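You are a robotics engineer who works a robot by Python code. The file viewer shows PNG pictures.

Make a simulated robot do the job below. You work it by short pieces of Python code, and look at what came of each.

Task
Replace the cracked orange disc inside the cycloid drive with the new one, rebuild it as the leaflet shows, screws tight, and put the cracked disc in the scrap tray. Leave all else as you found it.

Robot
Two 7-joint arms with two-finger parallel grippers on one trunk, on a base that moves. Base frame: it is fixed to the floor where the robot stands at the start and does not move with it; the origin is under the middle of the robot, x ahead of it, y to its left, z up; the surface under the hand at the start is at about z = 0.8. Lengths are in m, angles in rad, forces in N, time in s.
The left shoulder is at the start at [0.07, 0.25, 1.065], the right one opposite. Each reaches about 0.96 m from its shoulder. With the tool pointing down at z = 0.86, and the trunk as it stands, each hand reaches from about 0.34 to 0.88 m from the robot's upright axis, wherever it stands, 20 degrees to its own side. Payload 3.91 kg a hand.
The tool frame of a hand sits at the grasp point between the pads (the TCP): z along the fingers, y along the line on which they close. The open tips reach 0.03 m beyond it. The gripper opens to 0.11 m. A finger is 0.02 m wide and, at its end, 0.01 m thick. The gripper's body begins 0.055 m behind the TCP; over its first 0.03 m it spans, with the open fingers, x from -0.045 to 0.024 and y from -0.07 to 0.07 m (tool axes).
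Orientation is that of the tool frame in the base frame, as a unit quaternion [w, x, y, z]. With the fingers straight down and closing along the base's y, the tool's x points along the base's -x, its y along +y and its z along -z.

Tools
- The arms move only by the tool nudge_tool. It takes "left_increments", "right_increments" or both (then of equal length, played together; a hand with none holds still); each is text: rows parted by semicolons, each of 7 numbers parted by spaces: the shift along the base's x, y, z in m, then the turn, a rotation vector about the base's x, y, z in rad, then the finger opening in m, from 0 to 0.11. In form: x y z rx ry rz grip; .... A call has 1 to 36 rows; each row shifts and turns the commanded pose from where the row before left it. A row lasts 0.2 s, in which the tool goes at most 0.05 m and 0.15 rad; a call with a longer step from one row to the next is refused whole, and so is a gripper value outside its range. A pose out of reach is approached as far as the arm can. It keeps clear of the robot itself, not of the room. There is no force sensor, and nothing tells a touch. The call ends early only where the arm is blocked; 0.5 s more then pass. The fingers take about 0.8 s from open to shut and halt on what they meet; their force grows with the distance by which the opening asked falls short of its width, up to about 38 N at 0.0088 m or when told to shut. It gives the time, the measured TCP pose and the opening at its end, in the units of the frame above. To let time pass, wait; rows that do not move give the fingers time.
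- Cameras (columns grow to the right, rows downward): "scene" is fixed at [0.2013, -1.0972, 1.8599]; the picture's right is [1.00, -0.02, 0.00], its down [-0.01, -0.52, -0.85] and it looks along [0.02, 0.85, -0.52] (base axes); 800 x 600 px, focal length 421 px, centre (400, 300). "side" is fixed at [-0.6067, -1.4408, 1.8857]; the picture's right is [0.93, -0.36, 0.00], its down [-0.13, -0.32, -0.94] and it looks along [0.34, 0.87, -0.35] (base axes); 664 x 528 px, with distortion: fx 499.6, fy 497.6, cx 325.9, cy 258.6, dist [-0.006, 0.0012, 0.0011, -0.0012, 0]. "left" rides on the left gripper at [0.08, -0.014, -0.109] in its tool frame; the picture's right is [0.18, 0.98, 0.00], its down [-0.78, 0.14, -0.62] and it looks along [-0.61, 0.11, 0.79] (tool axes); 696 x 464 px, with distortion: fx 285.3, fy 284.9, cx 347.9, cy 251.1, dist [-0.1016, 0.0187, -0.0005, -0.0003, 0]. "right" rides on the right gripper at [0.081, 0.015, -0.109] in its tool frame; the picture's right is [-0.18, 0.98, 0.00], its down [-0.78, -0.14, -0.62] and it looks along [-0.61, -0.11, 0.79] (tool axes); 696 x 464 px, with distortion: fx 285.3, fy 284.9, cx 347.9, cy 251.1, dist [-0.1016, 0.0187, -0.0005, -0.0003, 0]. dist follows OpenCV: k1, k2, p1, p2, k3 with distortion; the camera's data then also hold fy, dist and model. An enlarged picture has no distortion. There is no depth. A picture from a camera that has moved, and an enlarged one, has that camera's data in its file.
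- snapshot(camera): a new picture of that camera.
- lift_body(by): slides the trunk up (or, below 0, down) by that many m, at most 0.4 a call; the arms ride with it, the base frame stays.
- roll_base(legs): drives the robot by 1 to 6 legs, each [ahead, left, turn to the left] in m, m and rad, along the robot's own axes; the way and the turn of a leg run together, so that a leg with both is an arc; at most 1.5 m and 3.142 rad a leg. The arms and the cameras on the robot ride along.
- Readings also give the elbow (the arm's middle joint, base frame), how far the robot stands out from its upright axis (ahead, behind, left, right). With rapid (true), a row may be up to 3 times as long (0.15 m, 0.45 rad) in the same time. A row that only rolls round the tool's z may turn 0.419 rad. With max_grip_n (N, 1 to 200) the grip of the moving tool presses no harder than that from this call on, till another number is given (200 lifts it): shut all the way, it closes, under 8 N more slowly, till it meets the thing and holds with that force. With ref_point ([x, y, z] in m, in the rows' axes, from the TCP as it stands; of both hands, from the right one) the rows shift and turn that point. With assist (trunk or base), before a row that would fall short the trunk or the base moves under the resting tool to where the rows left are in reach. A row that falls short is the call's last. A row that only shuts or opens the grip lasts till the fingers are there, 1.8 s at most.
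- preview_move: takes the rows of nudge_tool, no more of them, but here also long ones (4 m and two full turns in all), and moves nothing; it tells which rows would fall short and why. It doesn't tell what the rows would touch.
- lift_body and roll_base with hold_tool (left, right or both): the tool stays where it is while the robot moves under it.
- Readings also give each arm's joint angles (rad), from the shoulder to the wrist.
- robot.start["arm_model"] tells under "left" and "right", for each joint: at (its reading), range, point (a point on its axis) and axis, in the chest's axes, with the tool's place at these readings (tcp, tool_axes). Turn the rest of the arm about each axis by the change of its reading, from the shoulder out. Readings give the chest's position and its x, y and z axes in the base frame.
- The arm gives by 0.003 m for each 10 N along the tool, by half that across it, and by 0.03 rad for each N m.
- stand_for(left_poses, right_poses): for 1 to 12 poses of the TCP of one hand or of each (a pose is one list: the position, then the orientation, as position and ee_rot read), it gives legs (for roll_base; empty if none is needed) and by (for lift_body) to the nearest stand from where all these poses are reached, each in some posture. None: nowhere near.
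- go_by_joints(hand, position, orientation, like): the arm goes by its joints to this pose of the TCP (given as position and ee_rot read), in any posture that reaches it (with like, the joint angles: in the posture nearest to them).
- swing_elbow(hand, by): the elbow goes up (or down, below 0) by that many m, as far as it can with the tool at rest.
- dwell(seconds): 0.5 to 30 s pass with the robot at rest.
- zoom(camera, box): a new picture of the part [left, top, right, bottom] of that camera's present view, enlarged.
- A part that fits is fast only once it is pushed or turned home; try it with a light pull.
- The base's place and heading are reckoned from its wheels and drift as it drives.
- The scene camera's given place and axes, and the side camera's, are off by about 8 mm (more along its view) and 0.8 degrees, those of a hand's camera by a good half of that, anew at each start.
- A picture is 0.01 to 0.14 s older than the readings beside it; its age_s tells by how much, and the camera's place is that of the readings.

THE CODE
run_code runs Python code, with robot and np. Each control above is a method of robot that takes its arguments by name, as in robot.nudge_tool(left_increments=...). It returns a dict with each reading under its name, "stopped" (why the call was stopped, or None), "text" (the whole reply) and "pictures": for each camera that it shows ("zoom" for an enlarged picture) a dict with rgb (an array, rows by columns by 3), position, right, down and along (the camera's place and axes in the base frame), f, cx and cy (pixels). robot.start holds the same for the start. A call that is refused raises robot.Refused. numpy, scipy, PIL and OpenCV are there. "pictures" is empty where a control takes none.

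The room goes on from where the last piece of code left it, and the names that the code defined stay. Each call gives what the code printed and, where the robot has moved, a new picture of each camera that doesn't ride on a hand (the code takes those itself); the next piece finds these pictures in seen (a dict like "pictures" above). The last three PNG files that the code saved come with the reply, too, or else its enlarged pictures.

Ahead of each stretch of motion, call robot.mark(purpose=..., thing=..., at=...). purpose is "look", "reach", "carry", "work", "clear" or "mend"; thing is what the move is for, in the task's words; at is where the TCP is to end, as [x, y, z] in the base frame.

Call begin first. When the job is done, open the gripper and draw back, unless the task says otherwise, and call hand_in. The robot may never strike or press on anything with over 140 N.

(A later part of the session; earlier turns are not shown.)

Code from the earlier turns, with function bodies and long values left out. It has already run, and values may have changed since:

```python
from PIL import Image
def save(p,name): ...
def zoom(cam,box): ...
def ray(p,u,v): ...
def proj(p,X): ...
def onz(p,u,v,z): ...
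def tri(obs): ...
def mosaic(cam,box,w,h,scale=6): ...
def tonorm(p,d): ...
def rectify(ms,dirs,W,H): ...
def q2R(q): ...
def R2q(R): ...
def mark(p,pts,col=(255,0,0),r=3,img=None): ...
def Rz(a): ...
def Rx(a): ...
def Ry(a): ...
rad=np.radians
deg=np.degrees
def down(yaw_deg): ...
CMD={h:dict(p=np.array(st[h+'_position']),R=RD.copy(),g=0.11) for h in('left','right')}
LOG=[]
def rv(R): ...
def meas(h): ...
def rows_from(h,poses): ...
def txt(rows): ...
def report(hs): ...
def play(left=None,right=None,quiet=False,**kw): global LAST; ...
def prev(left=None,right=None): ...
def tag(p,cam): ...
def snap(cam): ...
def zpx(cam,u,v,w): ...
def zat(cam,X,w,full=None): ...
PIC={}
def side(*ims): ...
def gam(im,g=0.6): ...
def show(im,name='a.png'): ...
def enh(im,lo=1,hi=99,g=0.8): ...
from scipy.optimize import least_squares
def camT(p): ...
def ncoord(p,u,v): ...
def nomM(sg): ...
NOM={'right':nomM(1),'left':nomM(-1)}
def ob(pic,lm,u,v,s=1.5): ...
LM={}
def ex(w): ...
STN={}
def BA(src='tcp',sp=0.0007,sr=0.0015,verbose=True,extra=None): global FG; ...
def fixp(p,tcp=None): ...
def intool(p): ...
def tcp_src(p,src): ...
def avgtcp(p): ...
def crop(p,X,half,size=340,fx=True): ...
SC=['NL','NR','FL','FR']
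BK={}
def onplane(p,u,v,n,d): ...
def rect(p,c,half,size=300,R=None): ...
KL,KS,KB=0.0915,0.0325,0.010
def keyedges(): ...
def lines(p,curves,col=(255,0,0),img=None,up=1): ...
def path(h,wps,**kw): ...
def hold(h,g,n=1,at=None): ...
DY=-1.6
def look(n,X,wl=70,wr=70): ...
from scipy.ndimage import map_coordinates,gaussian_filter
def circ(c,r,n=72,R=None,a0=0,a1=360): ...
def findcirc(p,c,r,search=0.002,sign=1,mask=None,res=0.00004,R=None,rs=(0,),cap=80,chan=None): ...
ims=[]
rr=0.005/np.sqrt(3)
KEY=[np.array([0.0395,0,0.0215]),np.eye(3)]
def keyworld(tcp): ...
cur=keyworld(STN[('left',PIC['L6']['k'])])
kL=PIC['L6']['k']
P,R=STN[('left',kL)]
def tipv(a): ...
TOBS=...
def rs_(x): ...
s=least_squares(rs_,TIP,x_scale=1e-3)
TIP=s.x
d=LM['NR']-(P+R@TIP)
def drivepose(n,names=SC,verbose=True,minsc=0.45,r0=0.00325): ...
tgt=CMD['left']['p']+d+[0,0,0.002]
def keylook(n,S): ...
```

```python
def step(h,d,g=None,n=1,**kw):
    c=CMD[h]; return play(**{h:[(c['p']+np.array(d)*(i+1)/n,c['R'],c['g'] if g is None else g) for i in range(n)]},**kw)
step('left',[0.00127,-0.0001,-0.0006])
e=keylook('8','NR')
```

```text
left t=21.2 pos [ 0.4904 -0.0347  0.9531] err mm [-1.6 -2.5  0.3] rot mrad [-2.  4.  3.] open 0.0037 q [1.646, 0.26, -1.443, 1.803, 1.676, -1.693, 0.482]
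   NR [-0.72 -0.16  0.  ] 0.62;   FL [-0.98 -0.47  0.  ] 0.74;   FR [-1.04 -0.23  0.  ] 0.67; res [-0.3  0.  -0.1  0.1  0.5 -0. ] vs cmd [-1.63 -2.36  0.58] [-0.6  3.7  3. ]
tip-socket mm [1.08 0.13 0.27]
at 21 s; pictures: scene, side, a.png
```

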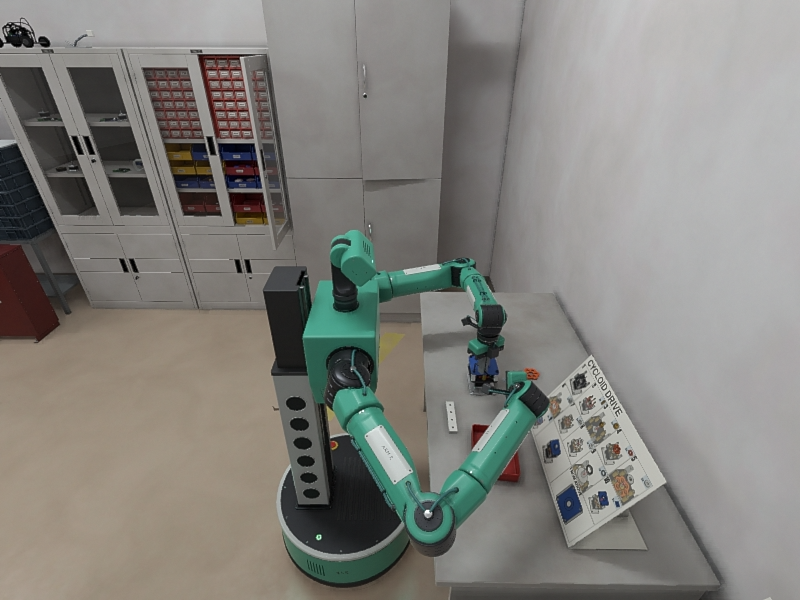

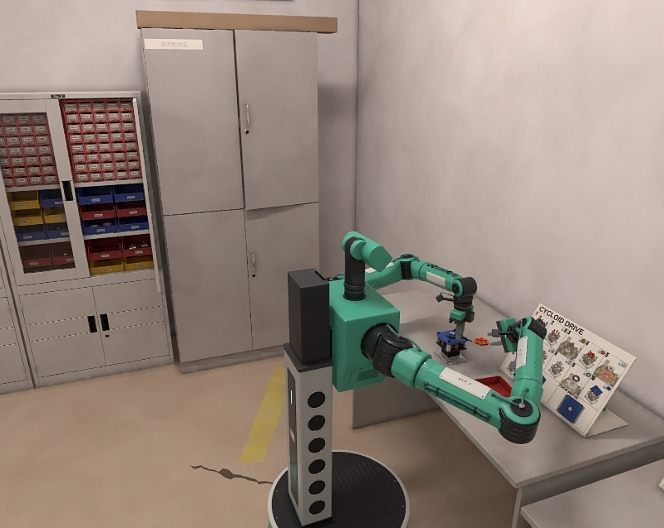

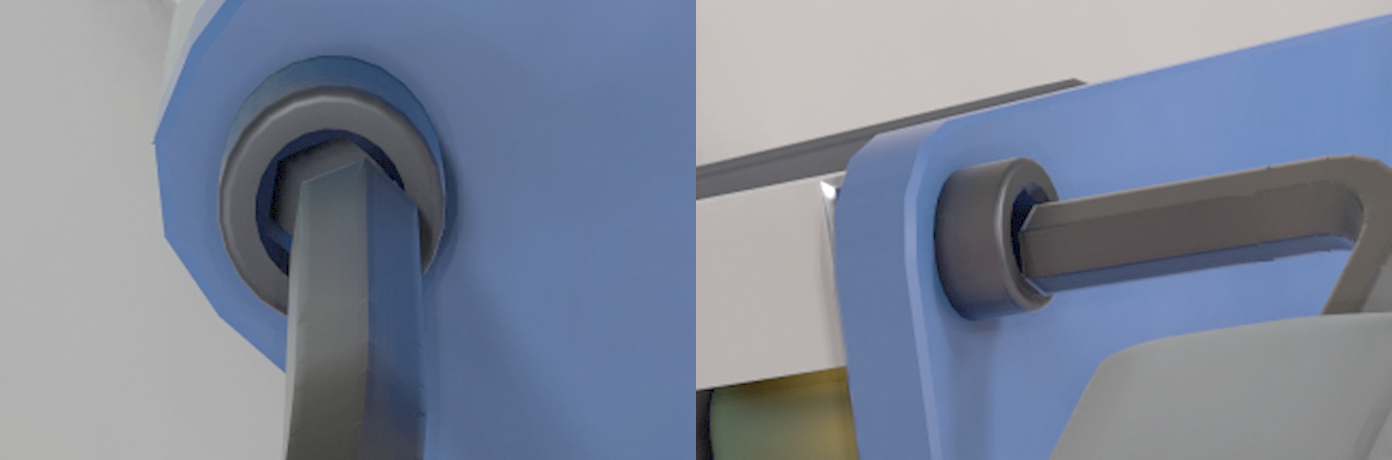

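```python
step('left',[-0.00105,-0.0001,-0.0006],n=3)
e=keylook('9','NR')
```

```text
left t=22.0 pos [ 0.4878 -0.0352  0.9521] err mm [-3.2 -2.9 -0.1] rot mrad [-3.  2.  0.] open 0.0037 q [1.644, 0.262, -1.445, 1.81, 1.674, -1.693, 0.487]
   NR [-0.25  0.64  0.  ] 0.46;   FL [-0.53  0.23  0.  ] 0.72;   FR [-0.62  0.57  0.  ] 0.69; res [-0.2  0.1 -0.  -0.1  0.2  0.1] vs cmd [-2.51 -2.29  0.4 ] [-1.   2.7  1.7]
tip-socket mm [-0.75  0.1  -0.54]
at 22 s; pictures: scene, side, a.png
```

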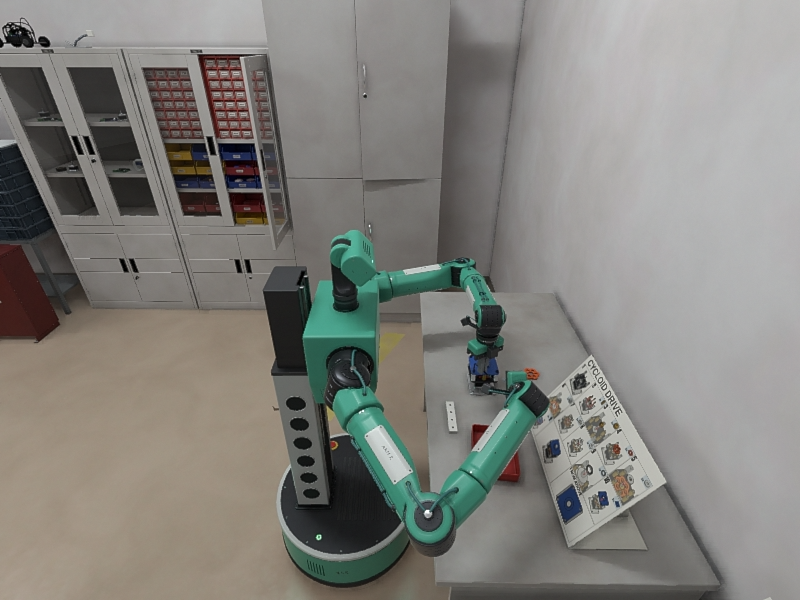

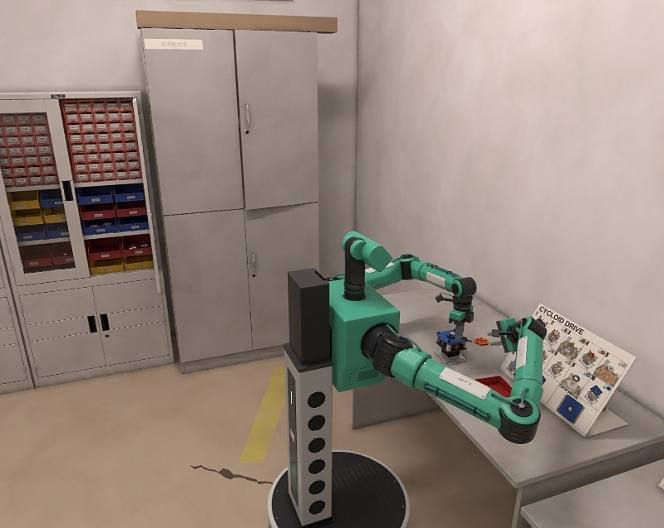

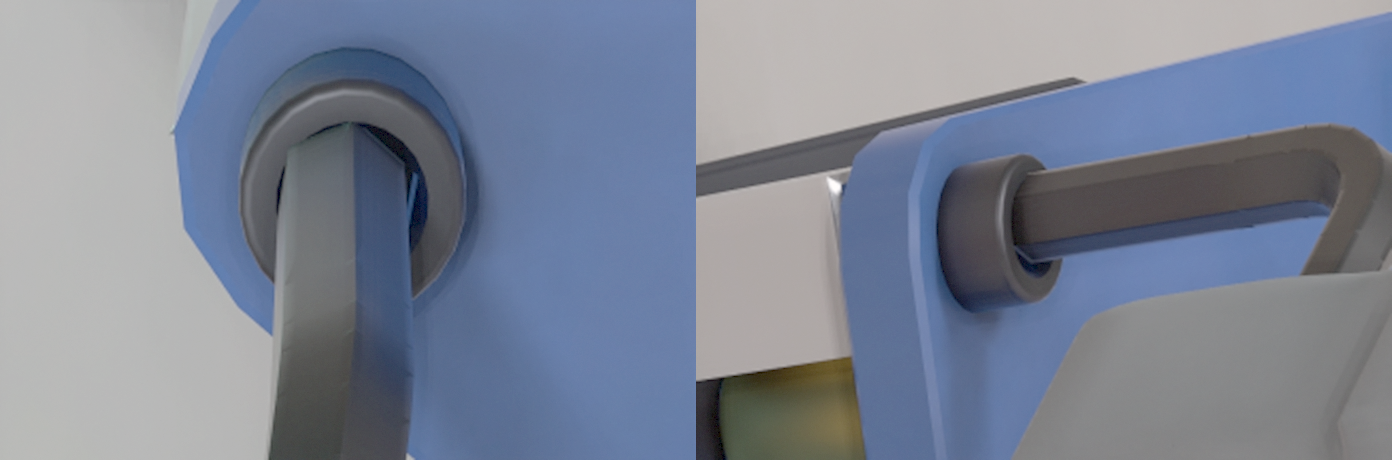

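```python
step('left',[0.0005,-0.0001,-0.0030],n=4)
e=keylook('10','NR')
```

```text
left t=23.1 pos [ 0.489  -0.0341  0.9517] err mm [-2.5 -1.7  2.5] rot mrad [-2.  1.  3.] open 0.0037 q [1.641, 0.262, -1.447, 1.808, 1.67, -1.689, 0.485]
   NR [ 0.59 -0.03  0.  ] 0.56;   FL [1.06 0.45 0.  ] 0.66;   FR [ 0.99 -0.04  0.  ] 0.61; res [-0.2 -0.2 -0.3  0.1  0.5  0.1] vs cmd [-2.2  -2.14  0.89] [-0.9  2.7  2.6]
tip-socket mm [ 0.03  0.15 -3.04]
at 23 s; pictures: scene, side, a.png
```

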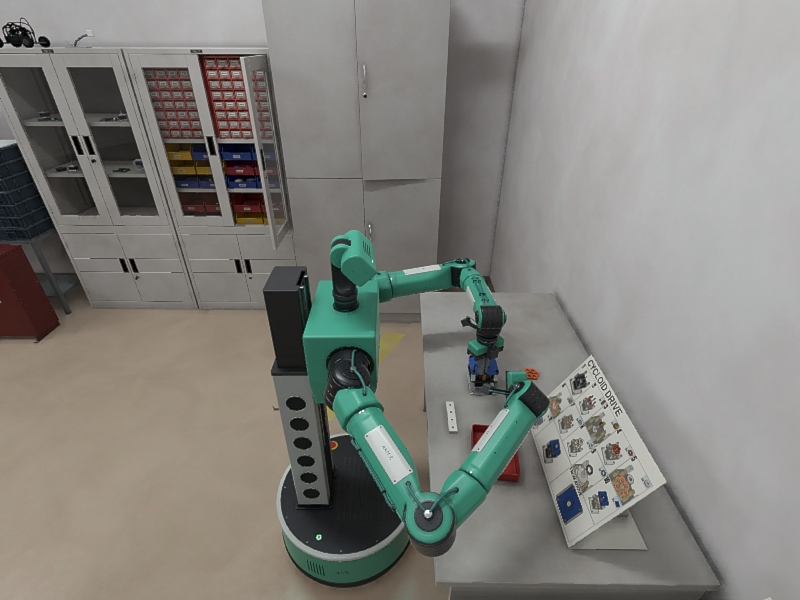

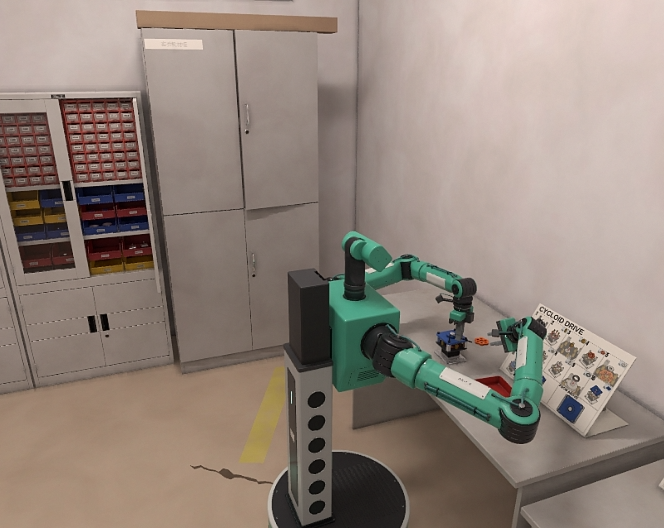

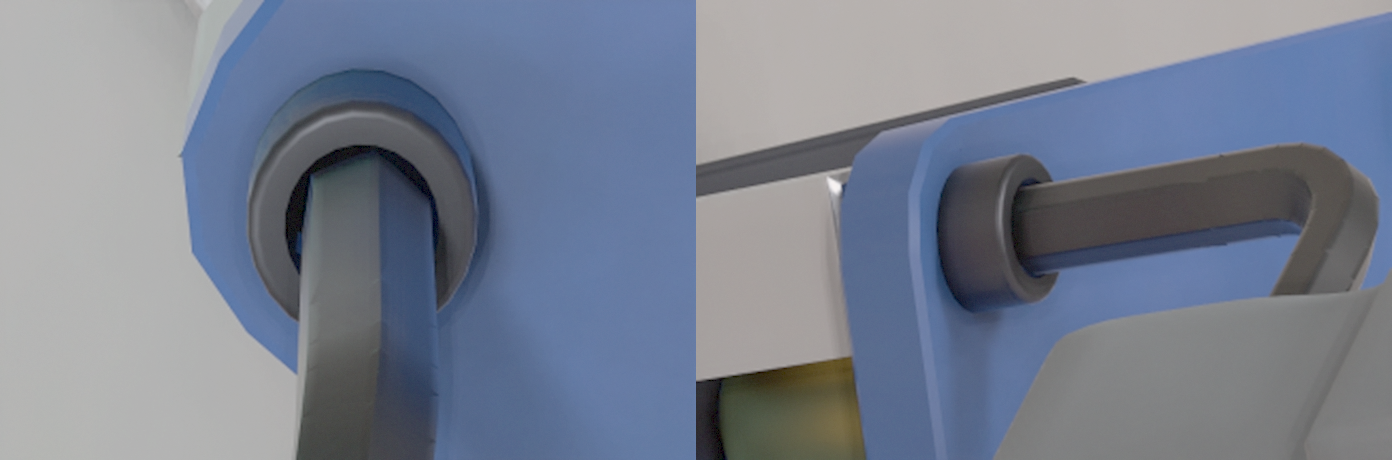

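```python
def turnrows(ang,dz=0,per=5.0,d=(0,0,0),start=None):
    c=CMD['left'] if start is None else dict(p=start[0],R=start[1]); piv=c['p']+c['R']@TIP; n=max(2,int(np.ceil(abs(ang)/per))); out=[]
    for i in range(1,n+1):
        R=Rz(rad(ang)*i/n)@c['R']; out.append((piv+(np.array([0,0,dz])+d)*i/n-R@TIP,R,0))
    return out
def yawof(R): return deg(np.arctan2(-R[1,0],-R[0,0]))
t=turnrows(20,-0.0004,4)
robot.mark(purpose='work',thing='screw',at=list(t[-1][0]))
play(left=t)
e=keylook('11','NR');print(yawof(STN[('left',len(LOG))][1]),yawof(CMD['left']['R']))
```

```text
left t=24.4 pos [ 0.4994 -0.027   0.9502] err mm [-2.8 -3.2  1.4] rot mrad [ 4.  5. -4.] open 0.0037 q [1.644, 0.278, -1.454, 1.792, 1.67, -1.691, 0.796]
   NL [-0.59 -0.4   0.  ] 0.83;   NR [-0.58 -0.49  0.  ] 0.61;   FL [-0.52 -0.44  0.  ] 0.62;   FR [-0.6  -0.47  0.  ] 0.6; res [-0.1  0.3  0.  -0.3  0.1 -0.3  0.1  0.4] vs cmd [-2.26 -2.45  1.08] [ 4.9  4.1 -3.5]
tip-socket mm [ 0.08  0.29 -3.02]
-41.79800255347521 -41.60001977776123
at 24 s; pictures: scene, side, a.png
```

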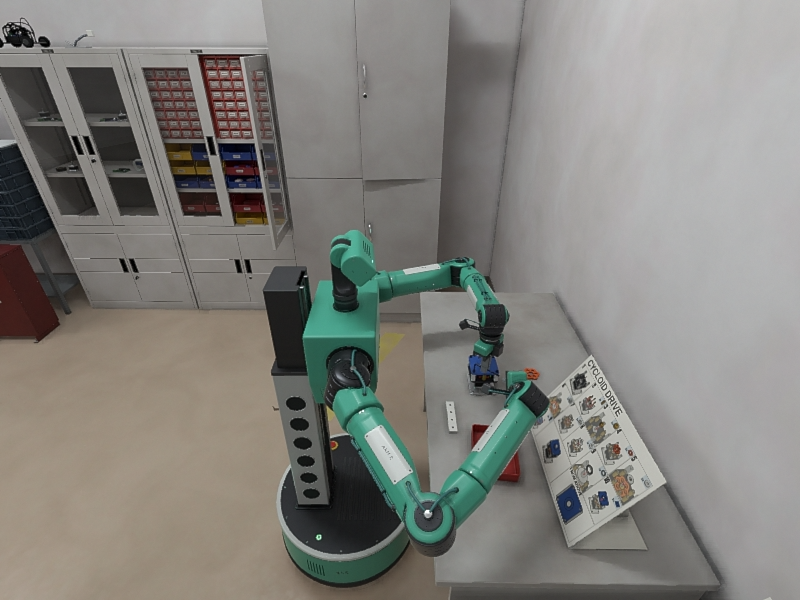

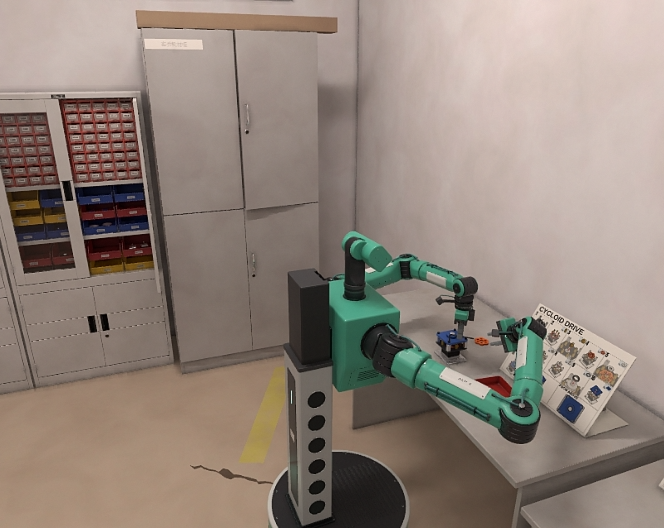

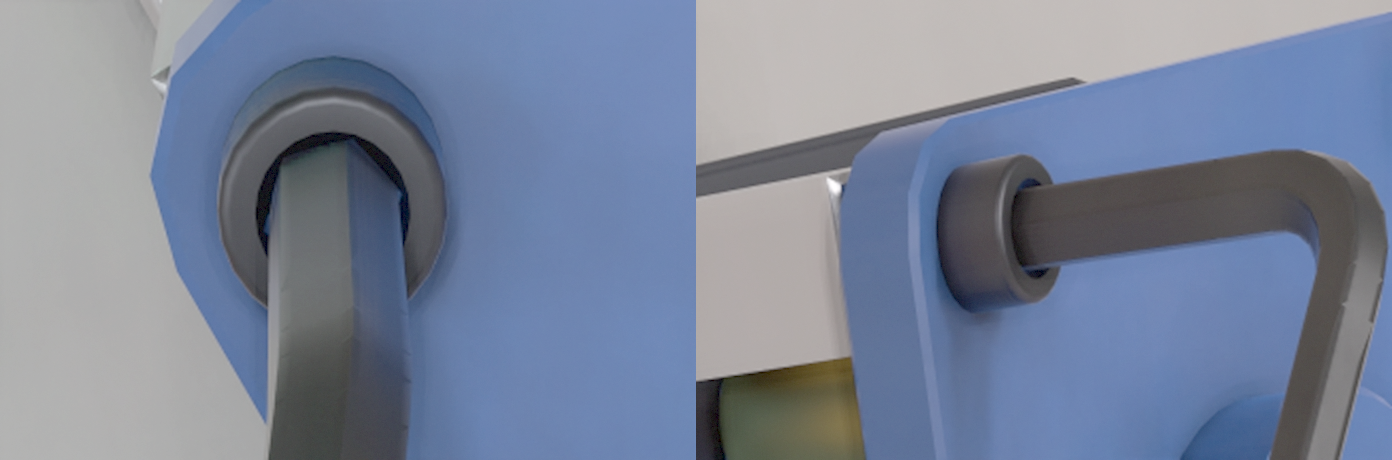

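```python
t=turnrows(70,0,7)
robot.mark(purpose='work',thing='screw',at=list(t[-1][0]))
play(left=t)
e=keylook('12','NR');print(yawof(STN[('left',len(LOG))][1]),yawof(CMD['left']['R']))
```

```text
left t=26.8 pos [0.5052 0.0187 0.9498] err mm [-1.9 -2.6  1. ] rot mrad [-2. 10. -1.] open 0.0037 q [1.667, 0.394, -1.492, 1.854, 1.695, -1.653, 1.963]
   NL [-0.11 -0.06  0.  ] 0.61;   NR [-0.01 -0.    0.  ] 0.59;   FL [ 0.98 -2.26  0.  ] 0.1;   FR [-0.21  0.01  0.  ] 0.66; res [-0.5  0.1  0.3 -0.5  0.   0.5] vs cmd [-2.05 -2.13  0.68] [-2.9  9.3 -0.8]
tip-socket mm [-0.09  0.13 -3.3 ]
28.355362982806586 28.399952926756832
at 27 s; pictures: scene, side, a.png
```

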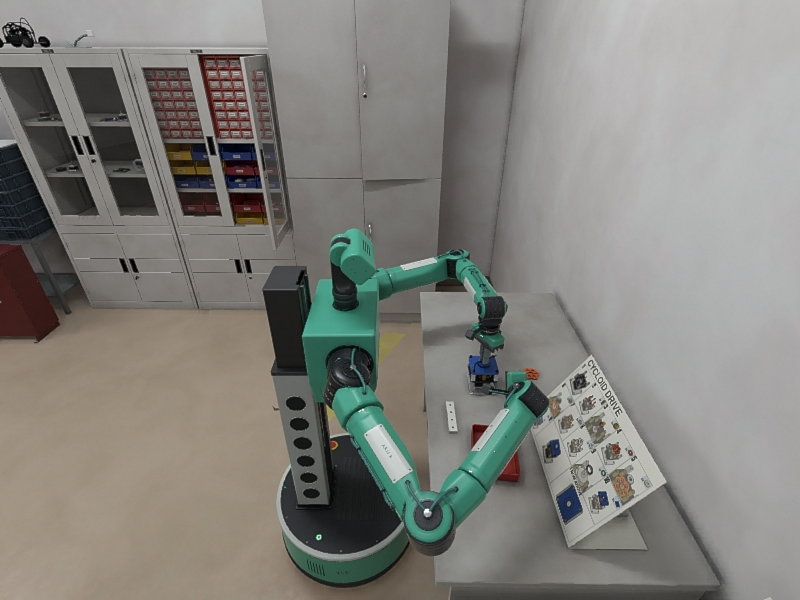

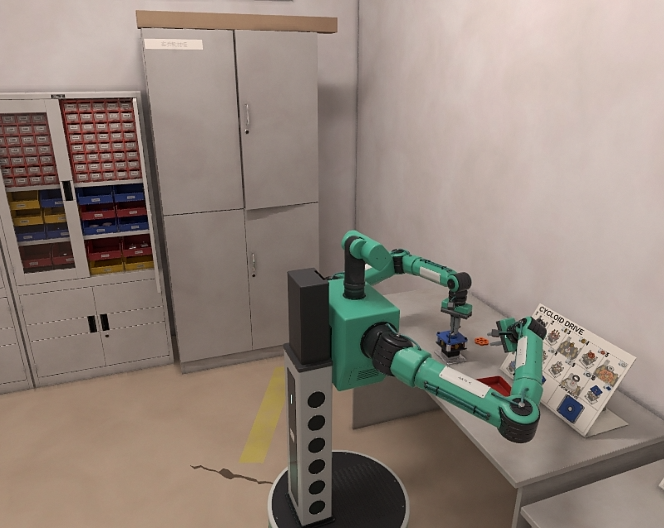

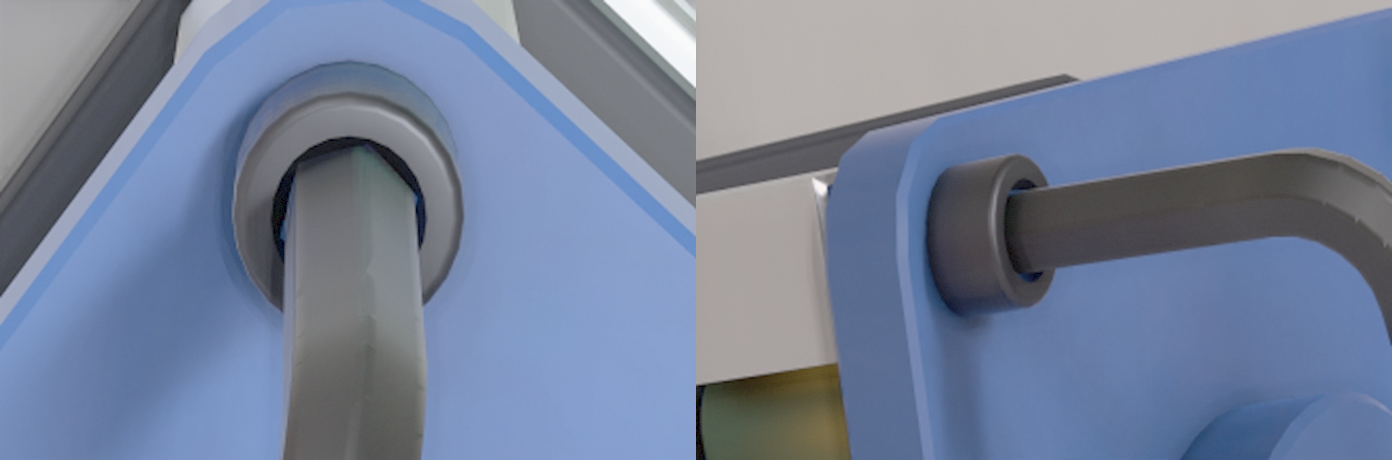

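```python
KOFF=np.array([-0.00275,-0.0024,0.0008])
def key_to(S,yaw,h=0.0013,lift=0.016,via=None):
    c=CMD['left'];R=down(yaw);t0=c['p']+c['R']@TIP;t1=np.array(LM[S])+[0,0,h]-KOFF
    top=max(t0[2],t1[2])+lift
    # path planned for the key's tip
    wp=[(t0+[0,0,0.007],None,0),([t0[0],t0[1],top],None,0)]+([(via,None,0)] if via is not None else [])+[([t1[0],t1[1],top],R,0),(t1+[0,0,0.006],R,0)]
    s=path('left',wp,v=0.02,w=0.135,start=(t0,c['R'],0),blend=0.009)
    s+=[(t1+[0,0,0.0025],R,0),(t1,R,0)]
    s=[(p-S_@TIP,S_,0) for p,S_,g in s]
    robot.mark(purpose='reach',thing='screw',at=list(s[-1][0]))
    play(left=s)
key_to('FR',DY-60)
e=keylook('13','FR')
p=fixp(PIC['L13NR']) if 'L13NR' in PIC else None
if p: show(gam(rect(p,LM['NR'],0.006,340),0.5),'b.png')
```

```text
left t=30.4 pos [ 0.5684 -0.0364  0.956 ] err mm [-1.3 -1.7  2.4] rot mrad [-0. -0.  0.] open 0.0037 q [1.639, 0.218, -1.447, 1.56, 1.632, -1.709, 0.276]
   NR [-0.42 -0.16  0.  ] 0.91;   FR [ 0.26 -0.05  0.  ] 0.58; res [ 0.3 -0.1 -0.3  0.1] vs cmd [-1.83 -2.69  1.29] [ 1.7  0.2 -1.1]
tip-socket mm [ 0.95 -0.18  1.85]
at 30 s; pictures: scene, side, a.png, b.png
```

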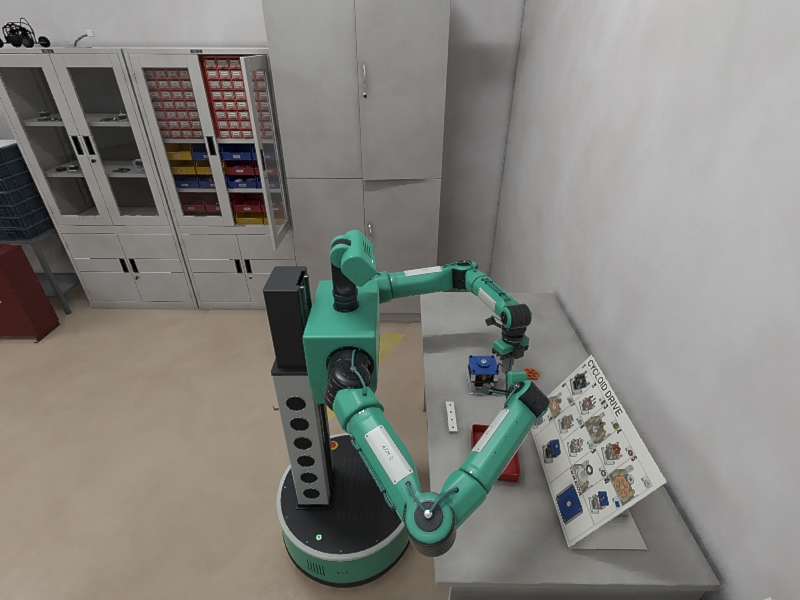

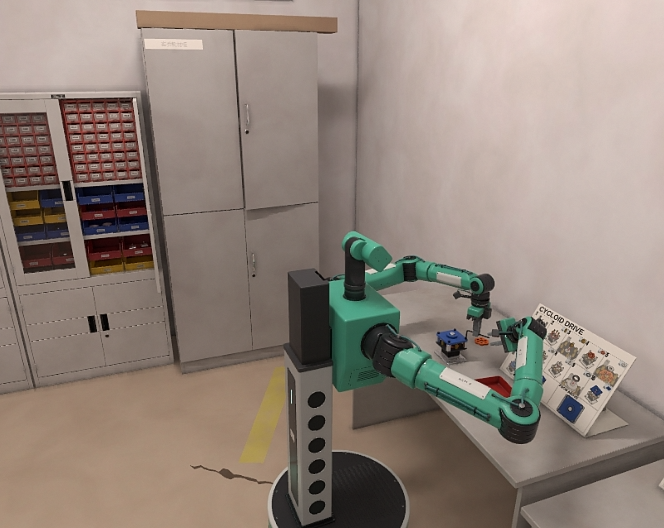

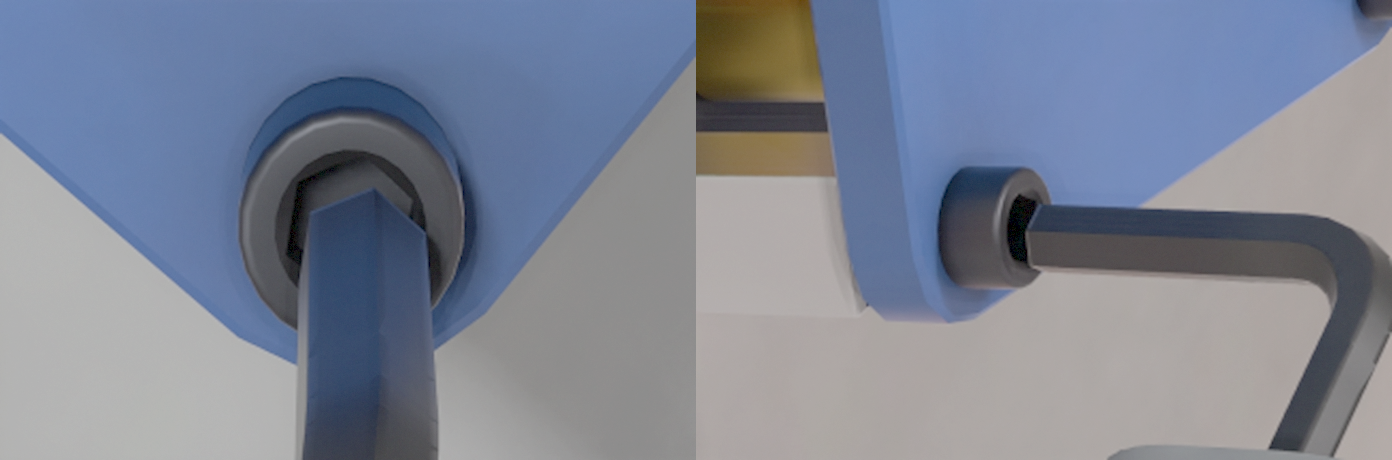

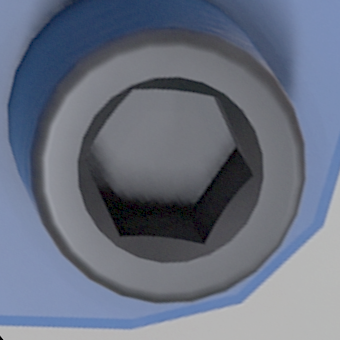

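```python
def keylook(n,S,names=SC):
    look(n,LM[S]+[0,0,0.002],50,50)
    T=drivepose('L'+n,names,verbose=False); tip=T[0]+T[1]@TIP
    print('tip-socket mm',np.round((tip-LM[S])*1e3,2),'true-cmd',np.round((tip-CMD['left']['p']-CMD['left']['R']@TIP)*1e3,2),'rot',np.round(rv(T[1]@CMD['left']['R'].T)*1e3,1),'yaw %.1f'%yawof(T[1]))
    hexa=[T[0]+(TIP+np.array([tipv(a) for a in (-60,0,60)]))@T[1].T]
    p=fixp(PIC['L'+n+'z'])
    show(side(lines(p,hexa,img=gam(p['rgb'],0.5))[:,120:576],gam(PIC['R'+n+'z']['rgb'],0.5)[:,150:]))
    return tip-LM[S]
step('left',[-0.00055,0.00015,-0.0024],n=3)
e=keylook('14','FR')
```

```text
left t=31.3 pos [ 0.5666 -0.0363  0.9533] err mm [-2.5 -1.8  2.1] rot mrad [ 2. -1.  0.] open 0.0037 q [1.635, 0.22, -1.449, 1.567, 1.628, -1.707, 0.281]
tip-socket mm [-0.41  0.01 -0.54] true-cmd [-2.61 -2.54  1.36] rot [ 2.  -0.5 -0.6] yaw -61.6
at 31 s; pictures: scene, side, a.png
```

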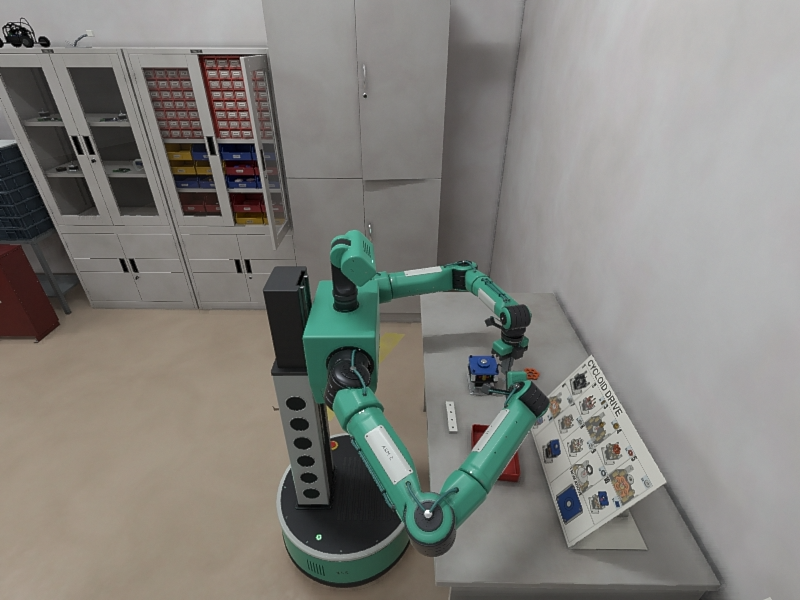

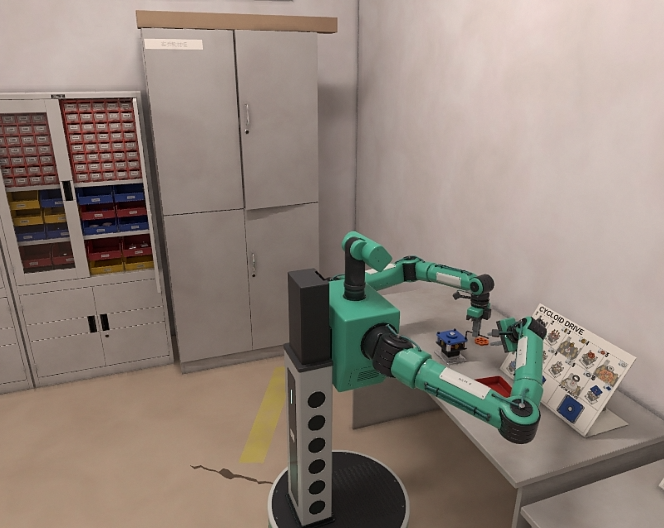

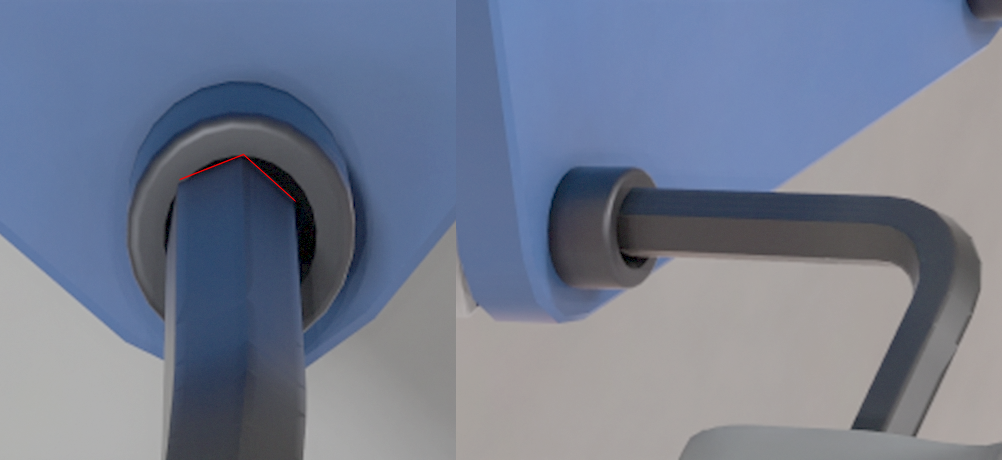

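```python
step('left',[0.0002,0,-0.0029],n=3)
e=keylook('15','FR'); show(np.array(Image.open('a.png')),'b.png')
assert e[2]<-0.0024 and np.hypot(*e[:2])<0.0005
def loosen(ang=90):
    t=turnrows(8,-0.0003,4);t+=turnrows(ang-8,0.0001,7,start=t[-1])
    robot.mark(purpose='work',thing='screw',at=list(t[-1][0])); play(left=t)
loosen()
KOFF=np.array([-0.0022,-0.0025,0.0012])
key_to('FL',DY-60)
e=keylook('16','FL')
```

```text
left t=32.0 pos [ 0.5658 -0.0373  0.9502] err mm [-3.5 -2.8  1.9] rot mrad [-0. -0.  0.] open 0.0037 q [1.63, 0.22, -1.452, 1.567, 1.625, -1.703, 0.279]
tip-socket mm [-0.06  0.03 -3.67] true-cmd [-2.46 -2.52  1.13] rot [ 1.6 -0.6 -0.1] yaw -61.6
left t=35.1 pos [0.5821 0.0188 0.9496] err mm [-2.9 -0.4  1.5] rot mrad [-1. -2.  7.] open 0.0037 q [1.656, 0.346, -1.489, 1.614, 1.653, -1.672, 1.778]
left t=38.8 pos [0.5694 0.0409 0.955 ] err mm [-1.9 -2.4  1.9] rot mrad [ 2. -1.  0.] open 0.0037 q [1.611, 0.401, -1.424, 1.688, 1.625, -1.728, 0.216]
tip-socket mm [-0.1   0.62  1.1 ] true-cmd [-2.3  -1.87  1.  ] rot [ 2.6  0.1 -0.6] yaw -61.6
at 39 s; pictures: scene, side, b.png, a.png
```

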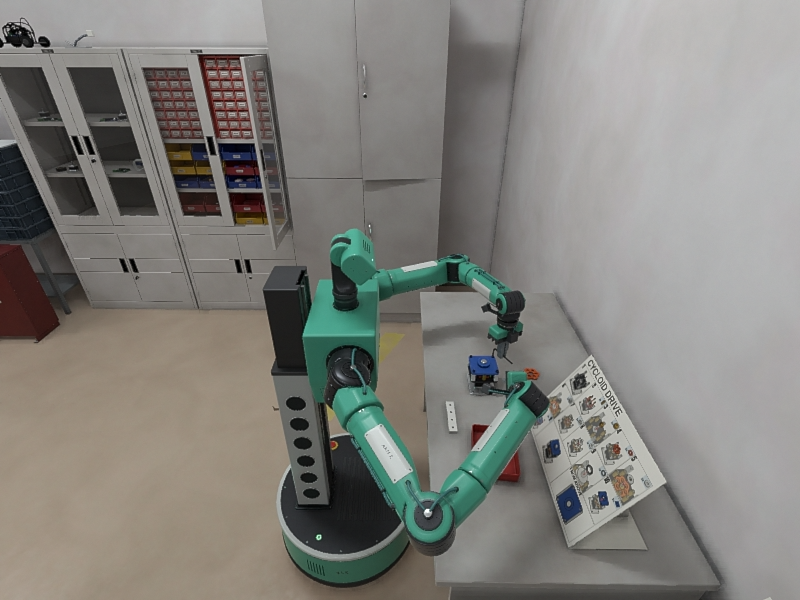

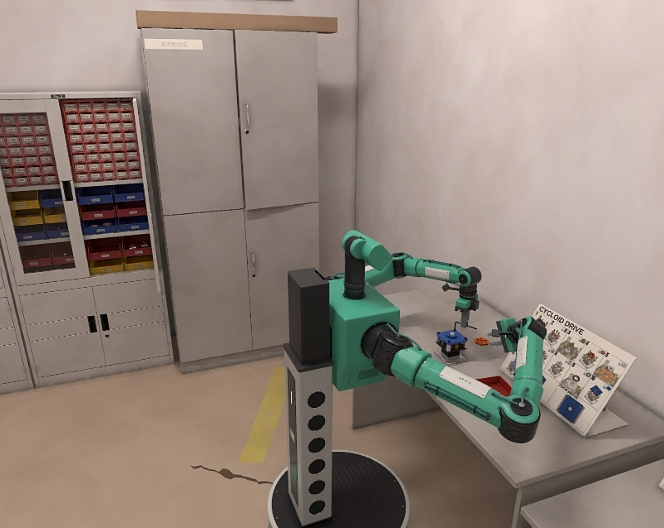

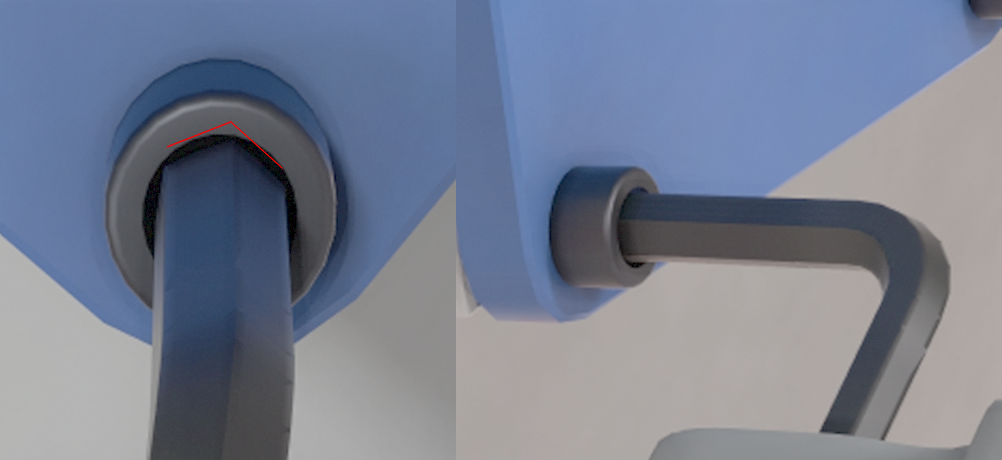

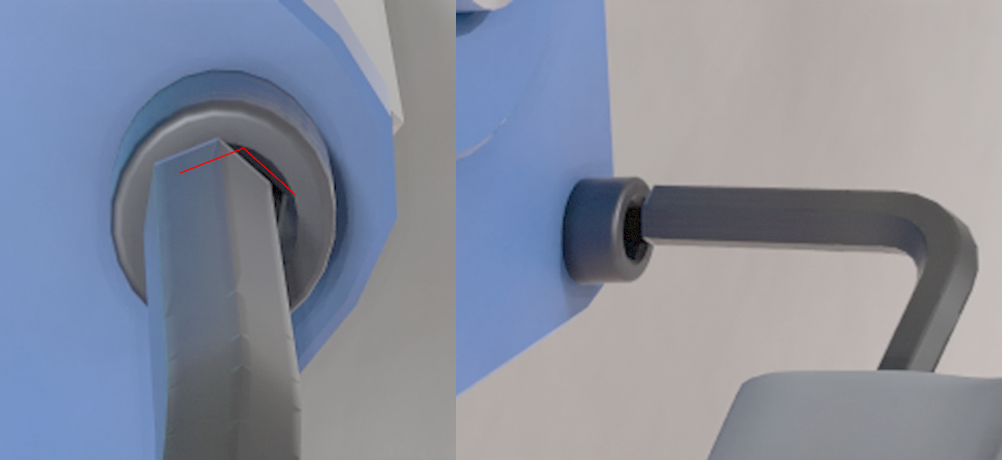

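```python
T=drivepose('R16',minsc=0.35)
PIC['R16k']=zat('right',CMD['left']['p']+[0,0,-0.03],130,fixp(PIC['R16']));PIC['L16k']=zpx('left',345,165,130)
cur=keyworld(STN[('left',PIC['L16']['k'])])
show(np.vstack([side(gam(PIC['L16k']['rgb'],0.5),gam(PIC['R16k']['rgb'],0.5)),side(lines(fixp(PIC['L16k']),cur),lines(fixp(PIC['R16k']),cur))]))
```

```text
NL [1.   2.59 0.  ] 0.38;   NR [-1.15  1.04  0.  ] 0.41;   FL [0.17 2.41 0.  ] 0.5;   FR [-0.9   1.16  0.  ] 0.37; res [ -0.8 -12.4   3.3   0.7  -1.1  -0.5   0.2   1.3] vs cmd [ 0.72 -0.04  1.45] [-0.9  2.6  6.7]
at 39 s; pictures: a.png
```

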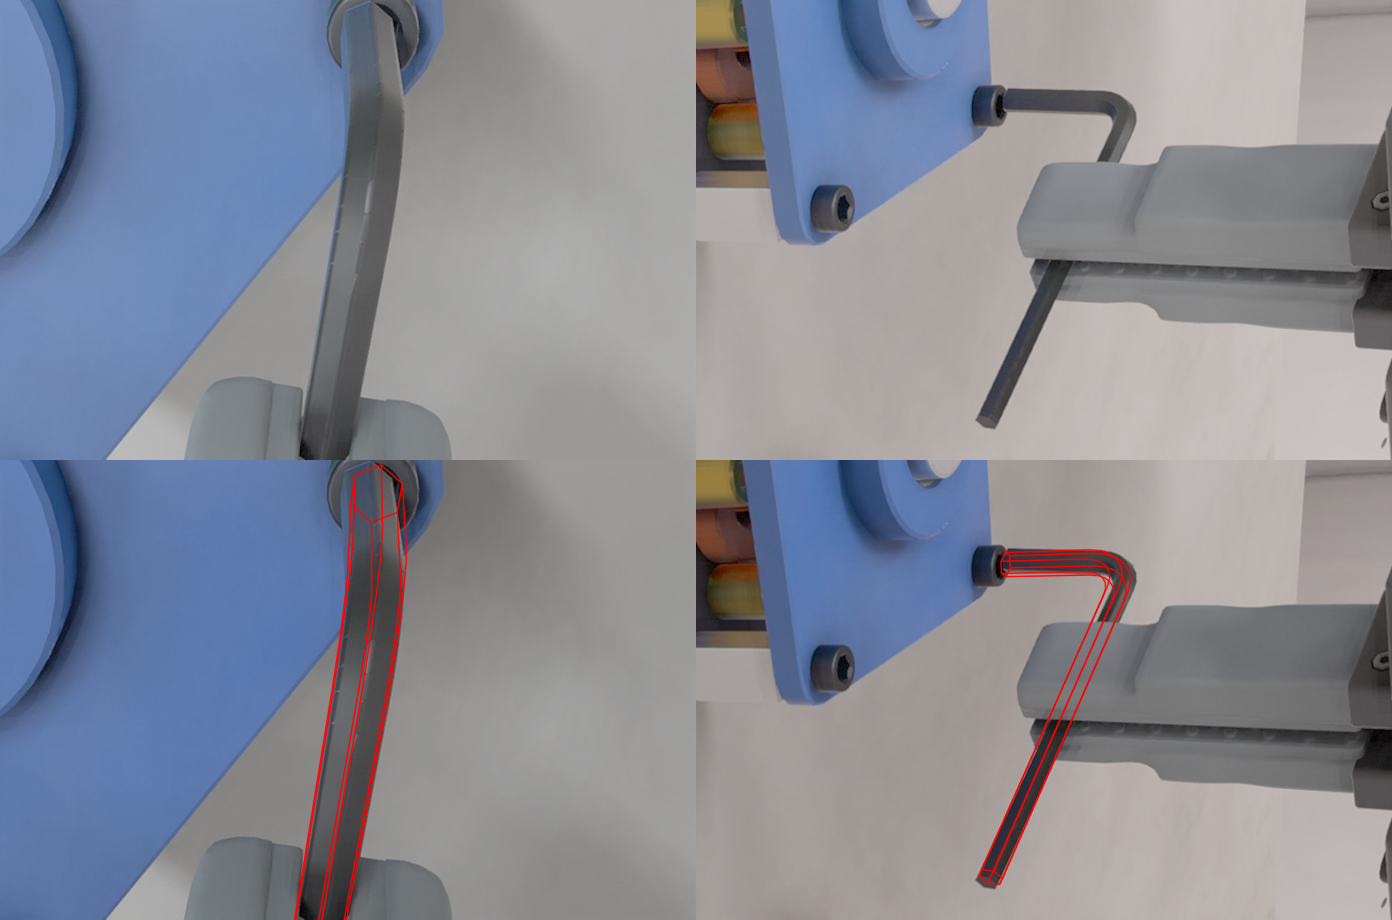

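```python
def edgescore(p,segs,shifts):
    im=np.sqrt(p['rgb'].astype(float).mean(2)+1);gy=gaussian_filter(im,1.3,order=(1,0));gx=gaussian_filter(im,1.3,order=(0,1));lim=np.percentile(np.hypot(gx,gy),95)
    S=np.zeros(len(shifts))
    for a,b in segs:
        t=np.linspace(.1,.9,16)[:,None];Q=a+(b-a)*t;n=np.array([-(b-a)[1],(b-a)[0]]);n/=np.linalg.norm(n)
        X=Q[None]+shifts[:,None]
        g=map_coordinates(gx,[X[...,1],X[...,0]],order=1)*n[0]+map_coordinates(gy,[X[...,1],X[...,0]],order=1)*n[1]
        S+=np.minimum(np.abs(g),lim).mean(1)/lim
    return S/len(segs)
def tracktip(p0):
    global TIP
    p=intool(p0);V=proj(p,TIP+np.array([tipv(a) for a in(-60,0,60)]));U=proj(p,TIP+np.array([tipv(a) for a in(-60,0,60)])-[0,0,0.008]);V2=proj(p,TIP+tipv(-120)-[[0,0,0],[0,0,0.006]])
    segs=[(V[0],V[1]),(V[1],V[2]),(V[0],V[1]),(V[1],V[2]),(V[1],U[1]),(V[2],U[2]),(V2[0],V2[1])]
    g=np.arange(-45,46,1.);sh=np.stack(np.meshgrid(g,g),-1).reshape(-1,2);S=edgescore(p,segs,sh);d=sh[S.argmax()]
    uv=proj(p,TIP)[0]+d; new=onplane(p,*uv,[0,0,1],TIP[2]);print('tip moved',np.round((new-TIP)*1e3,2),round(S.max(),2));return new
new=tracktip(PIC['L16z'])
p=intool(PIC['L16z']);print(np.mean([onplane(p,u,v,[0,0,1],TIP[2])-tipv(a) for a,u,v in((0,338,138),(-60,275,165),(60,390,183))],0)*1e3,new*1e3)
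TIP=np.mean([onplane(p,u,v,[0,0,1],TIP[2])-tipv(a) for a,u,v in((0,338,138),(-60,275,165),(60,390,183))],0)
T=STN[('left',PIC['L16']['k'])];e=T[0]+T[1]@TIP-LM['FL'];print(e*1e3)
def corr(e,lead=0.0004):
    return -np.sign(e)*np.maximum(np.abs(e)-lead,np.abs(e)*0.5)
d=corr(e[:2]);step('left',[d[0],d[1],0.0],n=1,quiet=True) if False else None
c=CMD['left'];play(left=[(c['p']+[d[0]*f,d[1]*f,z],c['R'],0) for f,z in((.6,-0.0003),(1,-0.0009),(1,-0.0019))])
e=keylook('17','FL')
```

```text
tip moved [ 0.27 -1.05  0.  ] 0.89
[39.7586 -1.3555 53.3689] [39.8385 -1.3035 53.3689]
[-1.162   0.2688  1.1029]
left t=39.7 pos [0.5697 0.0408 0.9523] err mm [-2.4 -2.4  1.1] rot mrad [ 2. -1.  0.] open 0.0037 q [1.607, 0.401, -1.426, 1.686, 1.621, -1.726, 0.216]
tip-socket mm [-0.15 -0.22 -0.88] true-cmd [-2.05 -2.23  0.92] rot [ 3.2  1.  -0.1] yaw -61.6
at 40 s; pictures: scene, side, a.png
```

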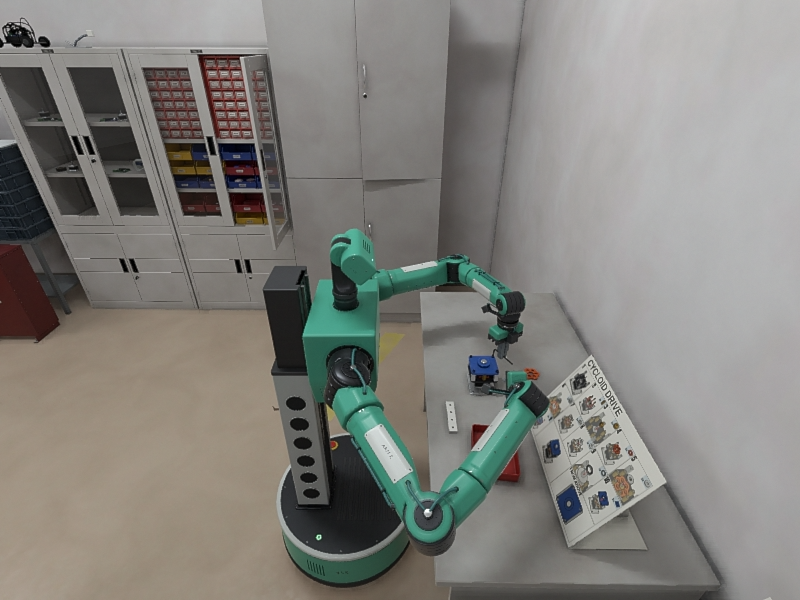

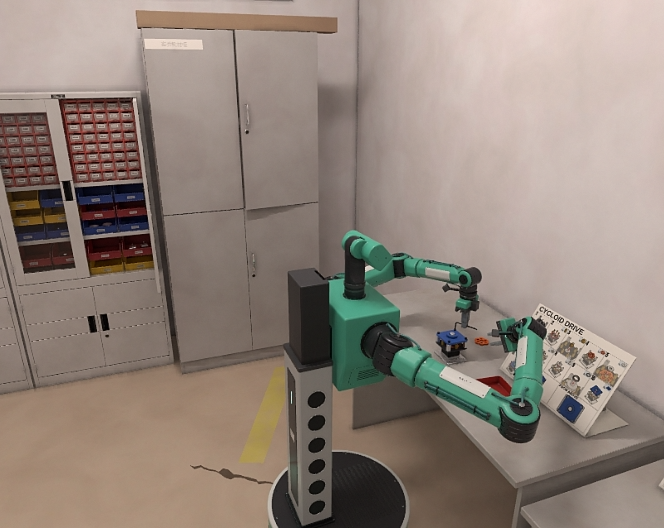

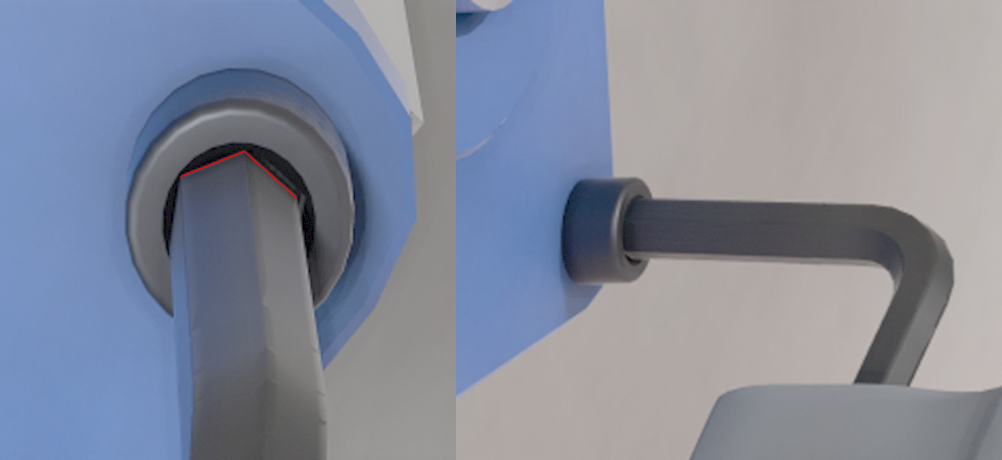

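```python
step('left',[0.0001,0.0001,-0.0027],n=3)
e=keylook('18','FL'); show(np.array(Image.open('a.png')),'b.png')
assert e[2]<-0.0024 and np.hypot(*e[:2])<0.0006
loosen()
KOFF=np.array([-0.0024,-0.0022,0.0010])
key_to('NL',DY-60)
def keyaim(n,S,names=SC):
    global TIP
    look(n,LM[S]+[0,0,0.002],50,0); TIP=tracktip(PIC['L'+n+'z']); return keylook(n,S,names)
e=keyaim('19','NL')
```

```text
left t=40.6 pos [0.5708 0.0407 0.9504] err mm [-1.4 -2.6  1.9] rot mrad [ 2. -1.  0.] open 0.0037 q [1.604, 0.401, -1.428, 1.686, 1.616, -1.723, 0.216]
tip-socket mm [-0.04 -0.06 -3.86] true-cmd [-2.04 -2.17  0.64] rot [ 3.2  1.5 -0.6] yaw -61.6
left t=43.8 pos [0.5855 0.0951 0.949 ] err mm [-0.9 -2.6  0.7] rot mrad [-2. -0. -0.] open 0.0037 q [1.635, 0.518, -1.463, 1.705, 1.642, -1.696, 1.691]
left t=47.6 pos [0.4919 0.043  0.9542] err mm [-2.8 -2.6  0.8] rot mrad [ 4. -0. -3.] open 0.0037 q [1.607, 0.45, -1.398, 1.93, 1.663, -1.737, 0.41]
tip moved [0.07 0.38 0.  ] 0.89
tip-socket mm [0.28 0.3  0.76] true-cmd [-2.42 -2.14  0.46] rot [ 4.3 -0.3 -4.3] yaw -61.8
at 48 s; pictures: scene, side, b.png, a.png
```

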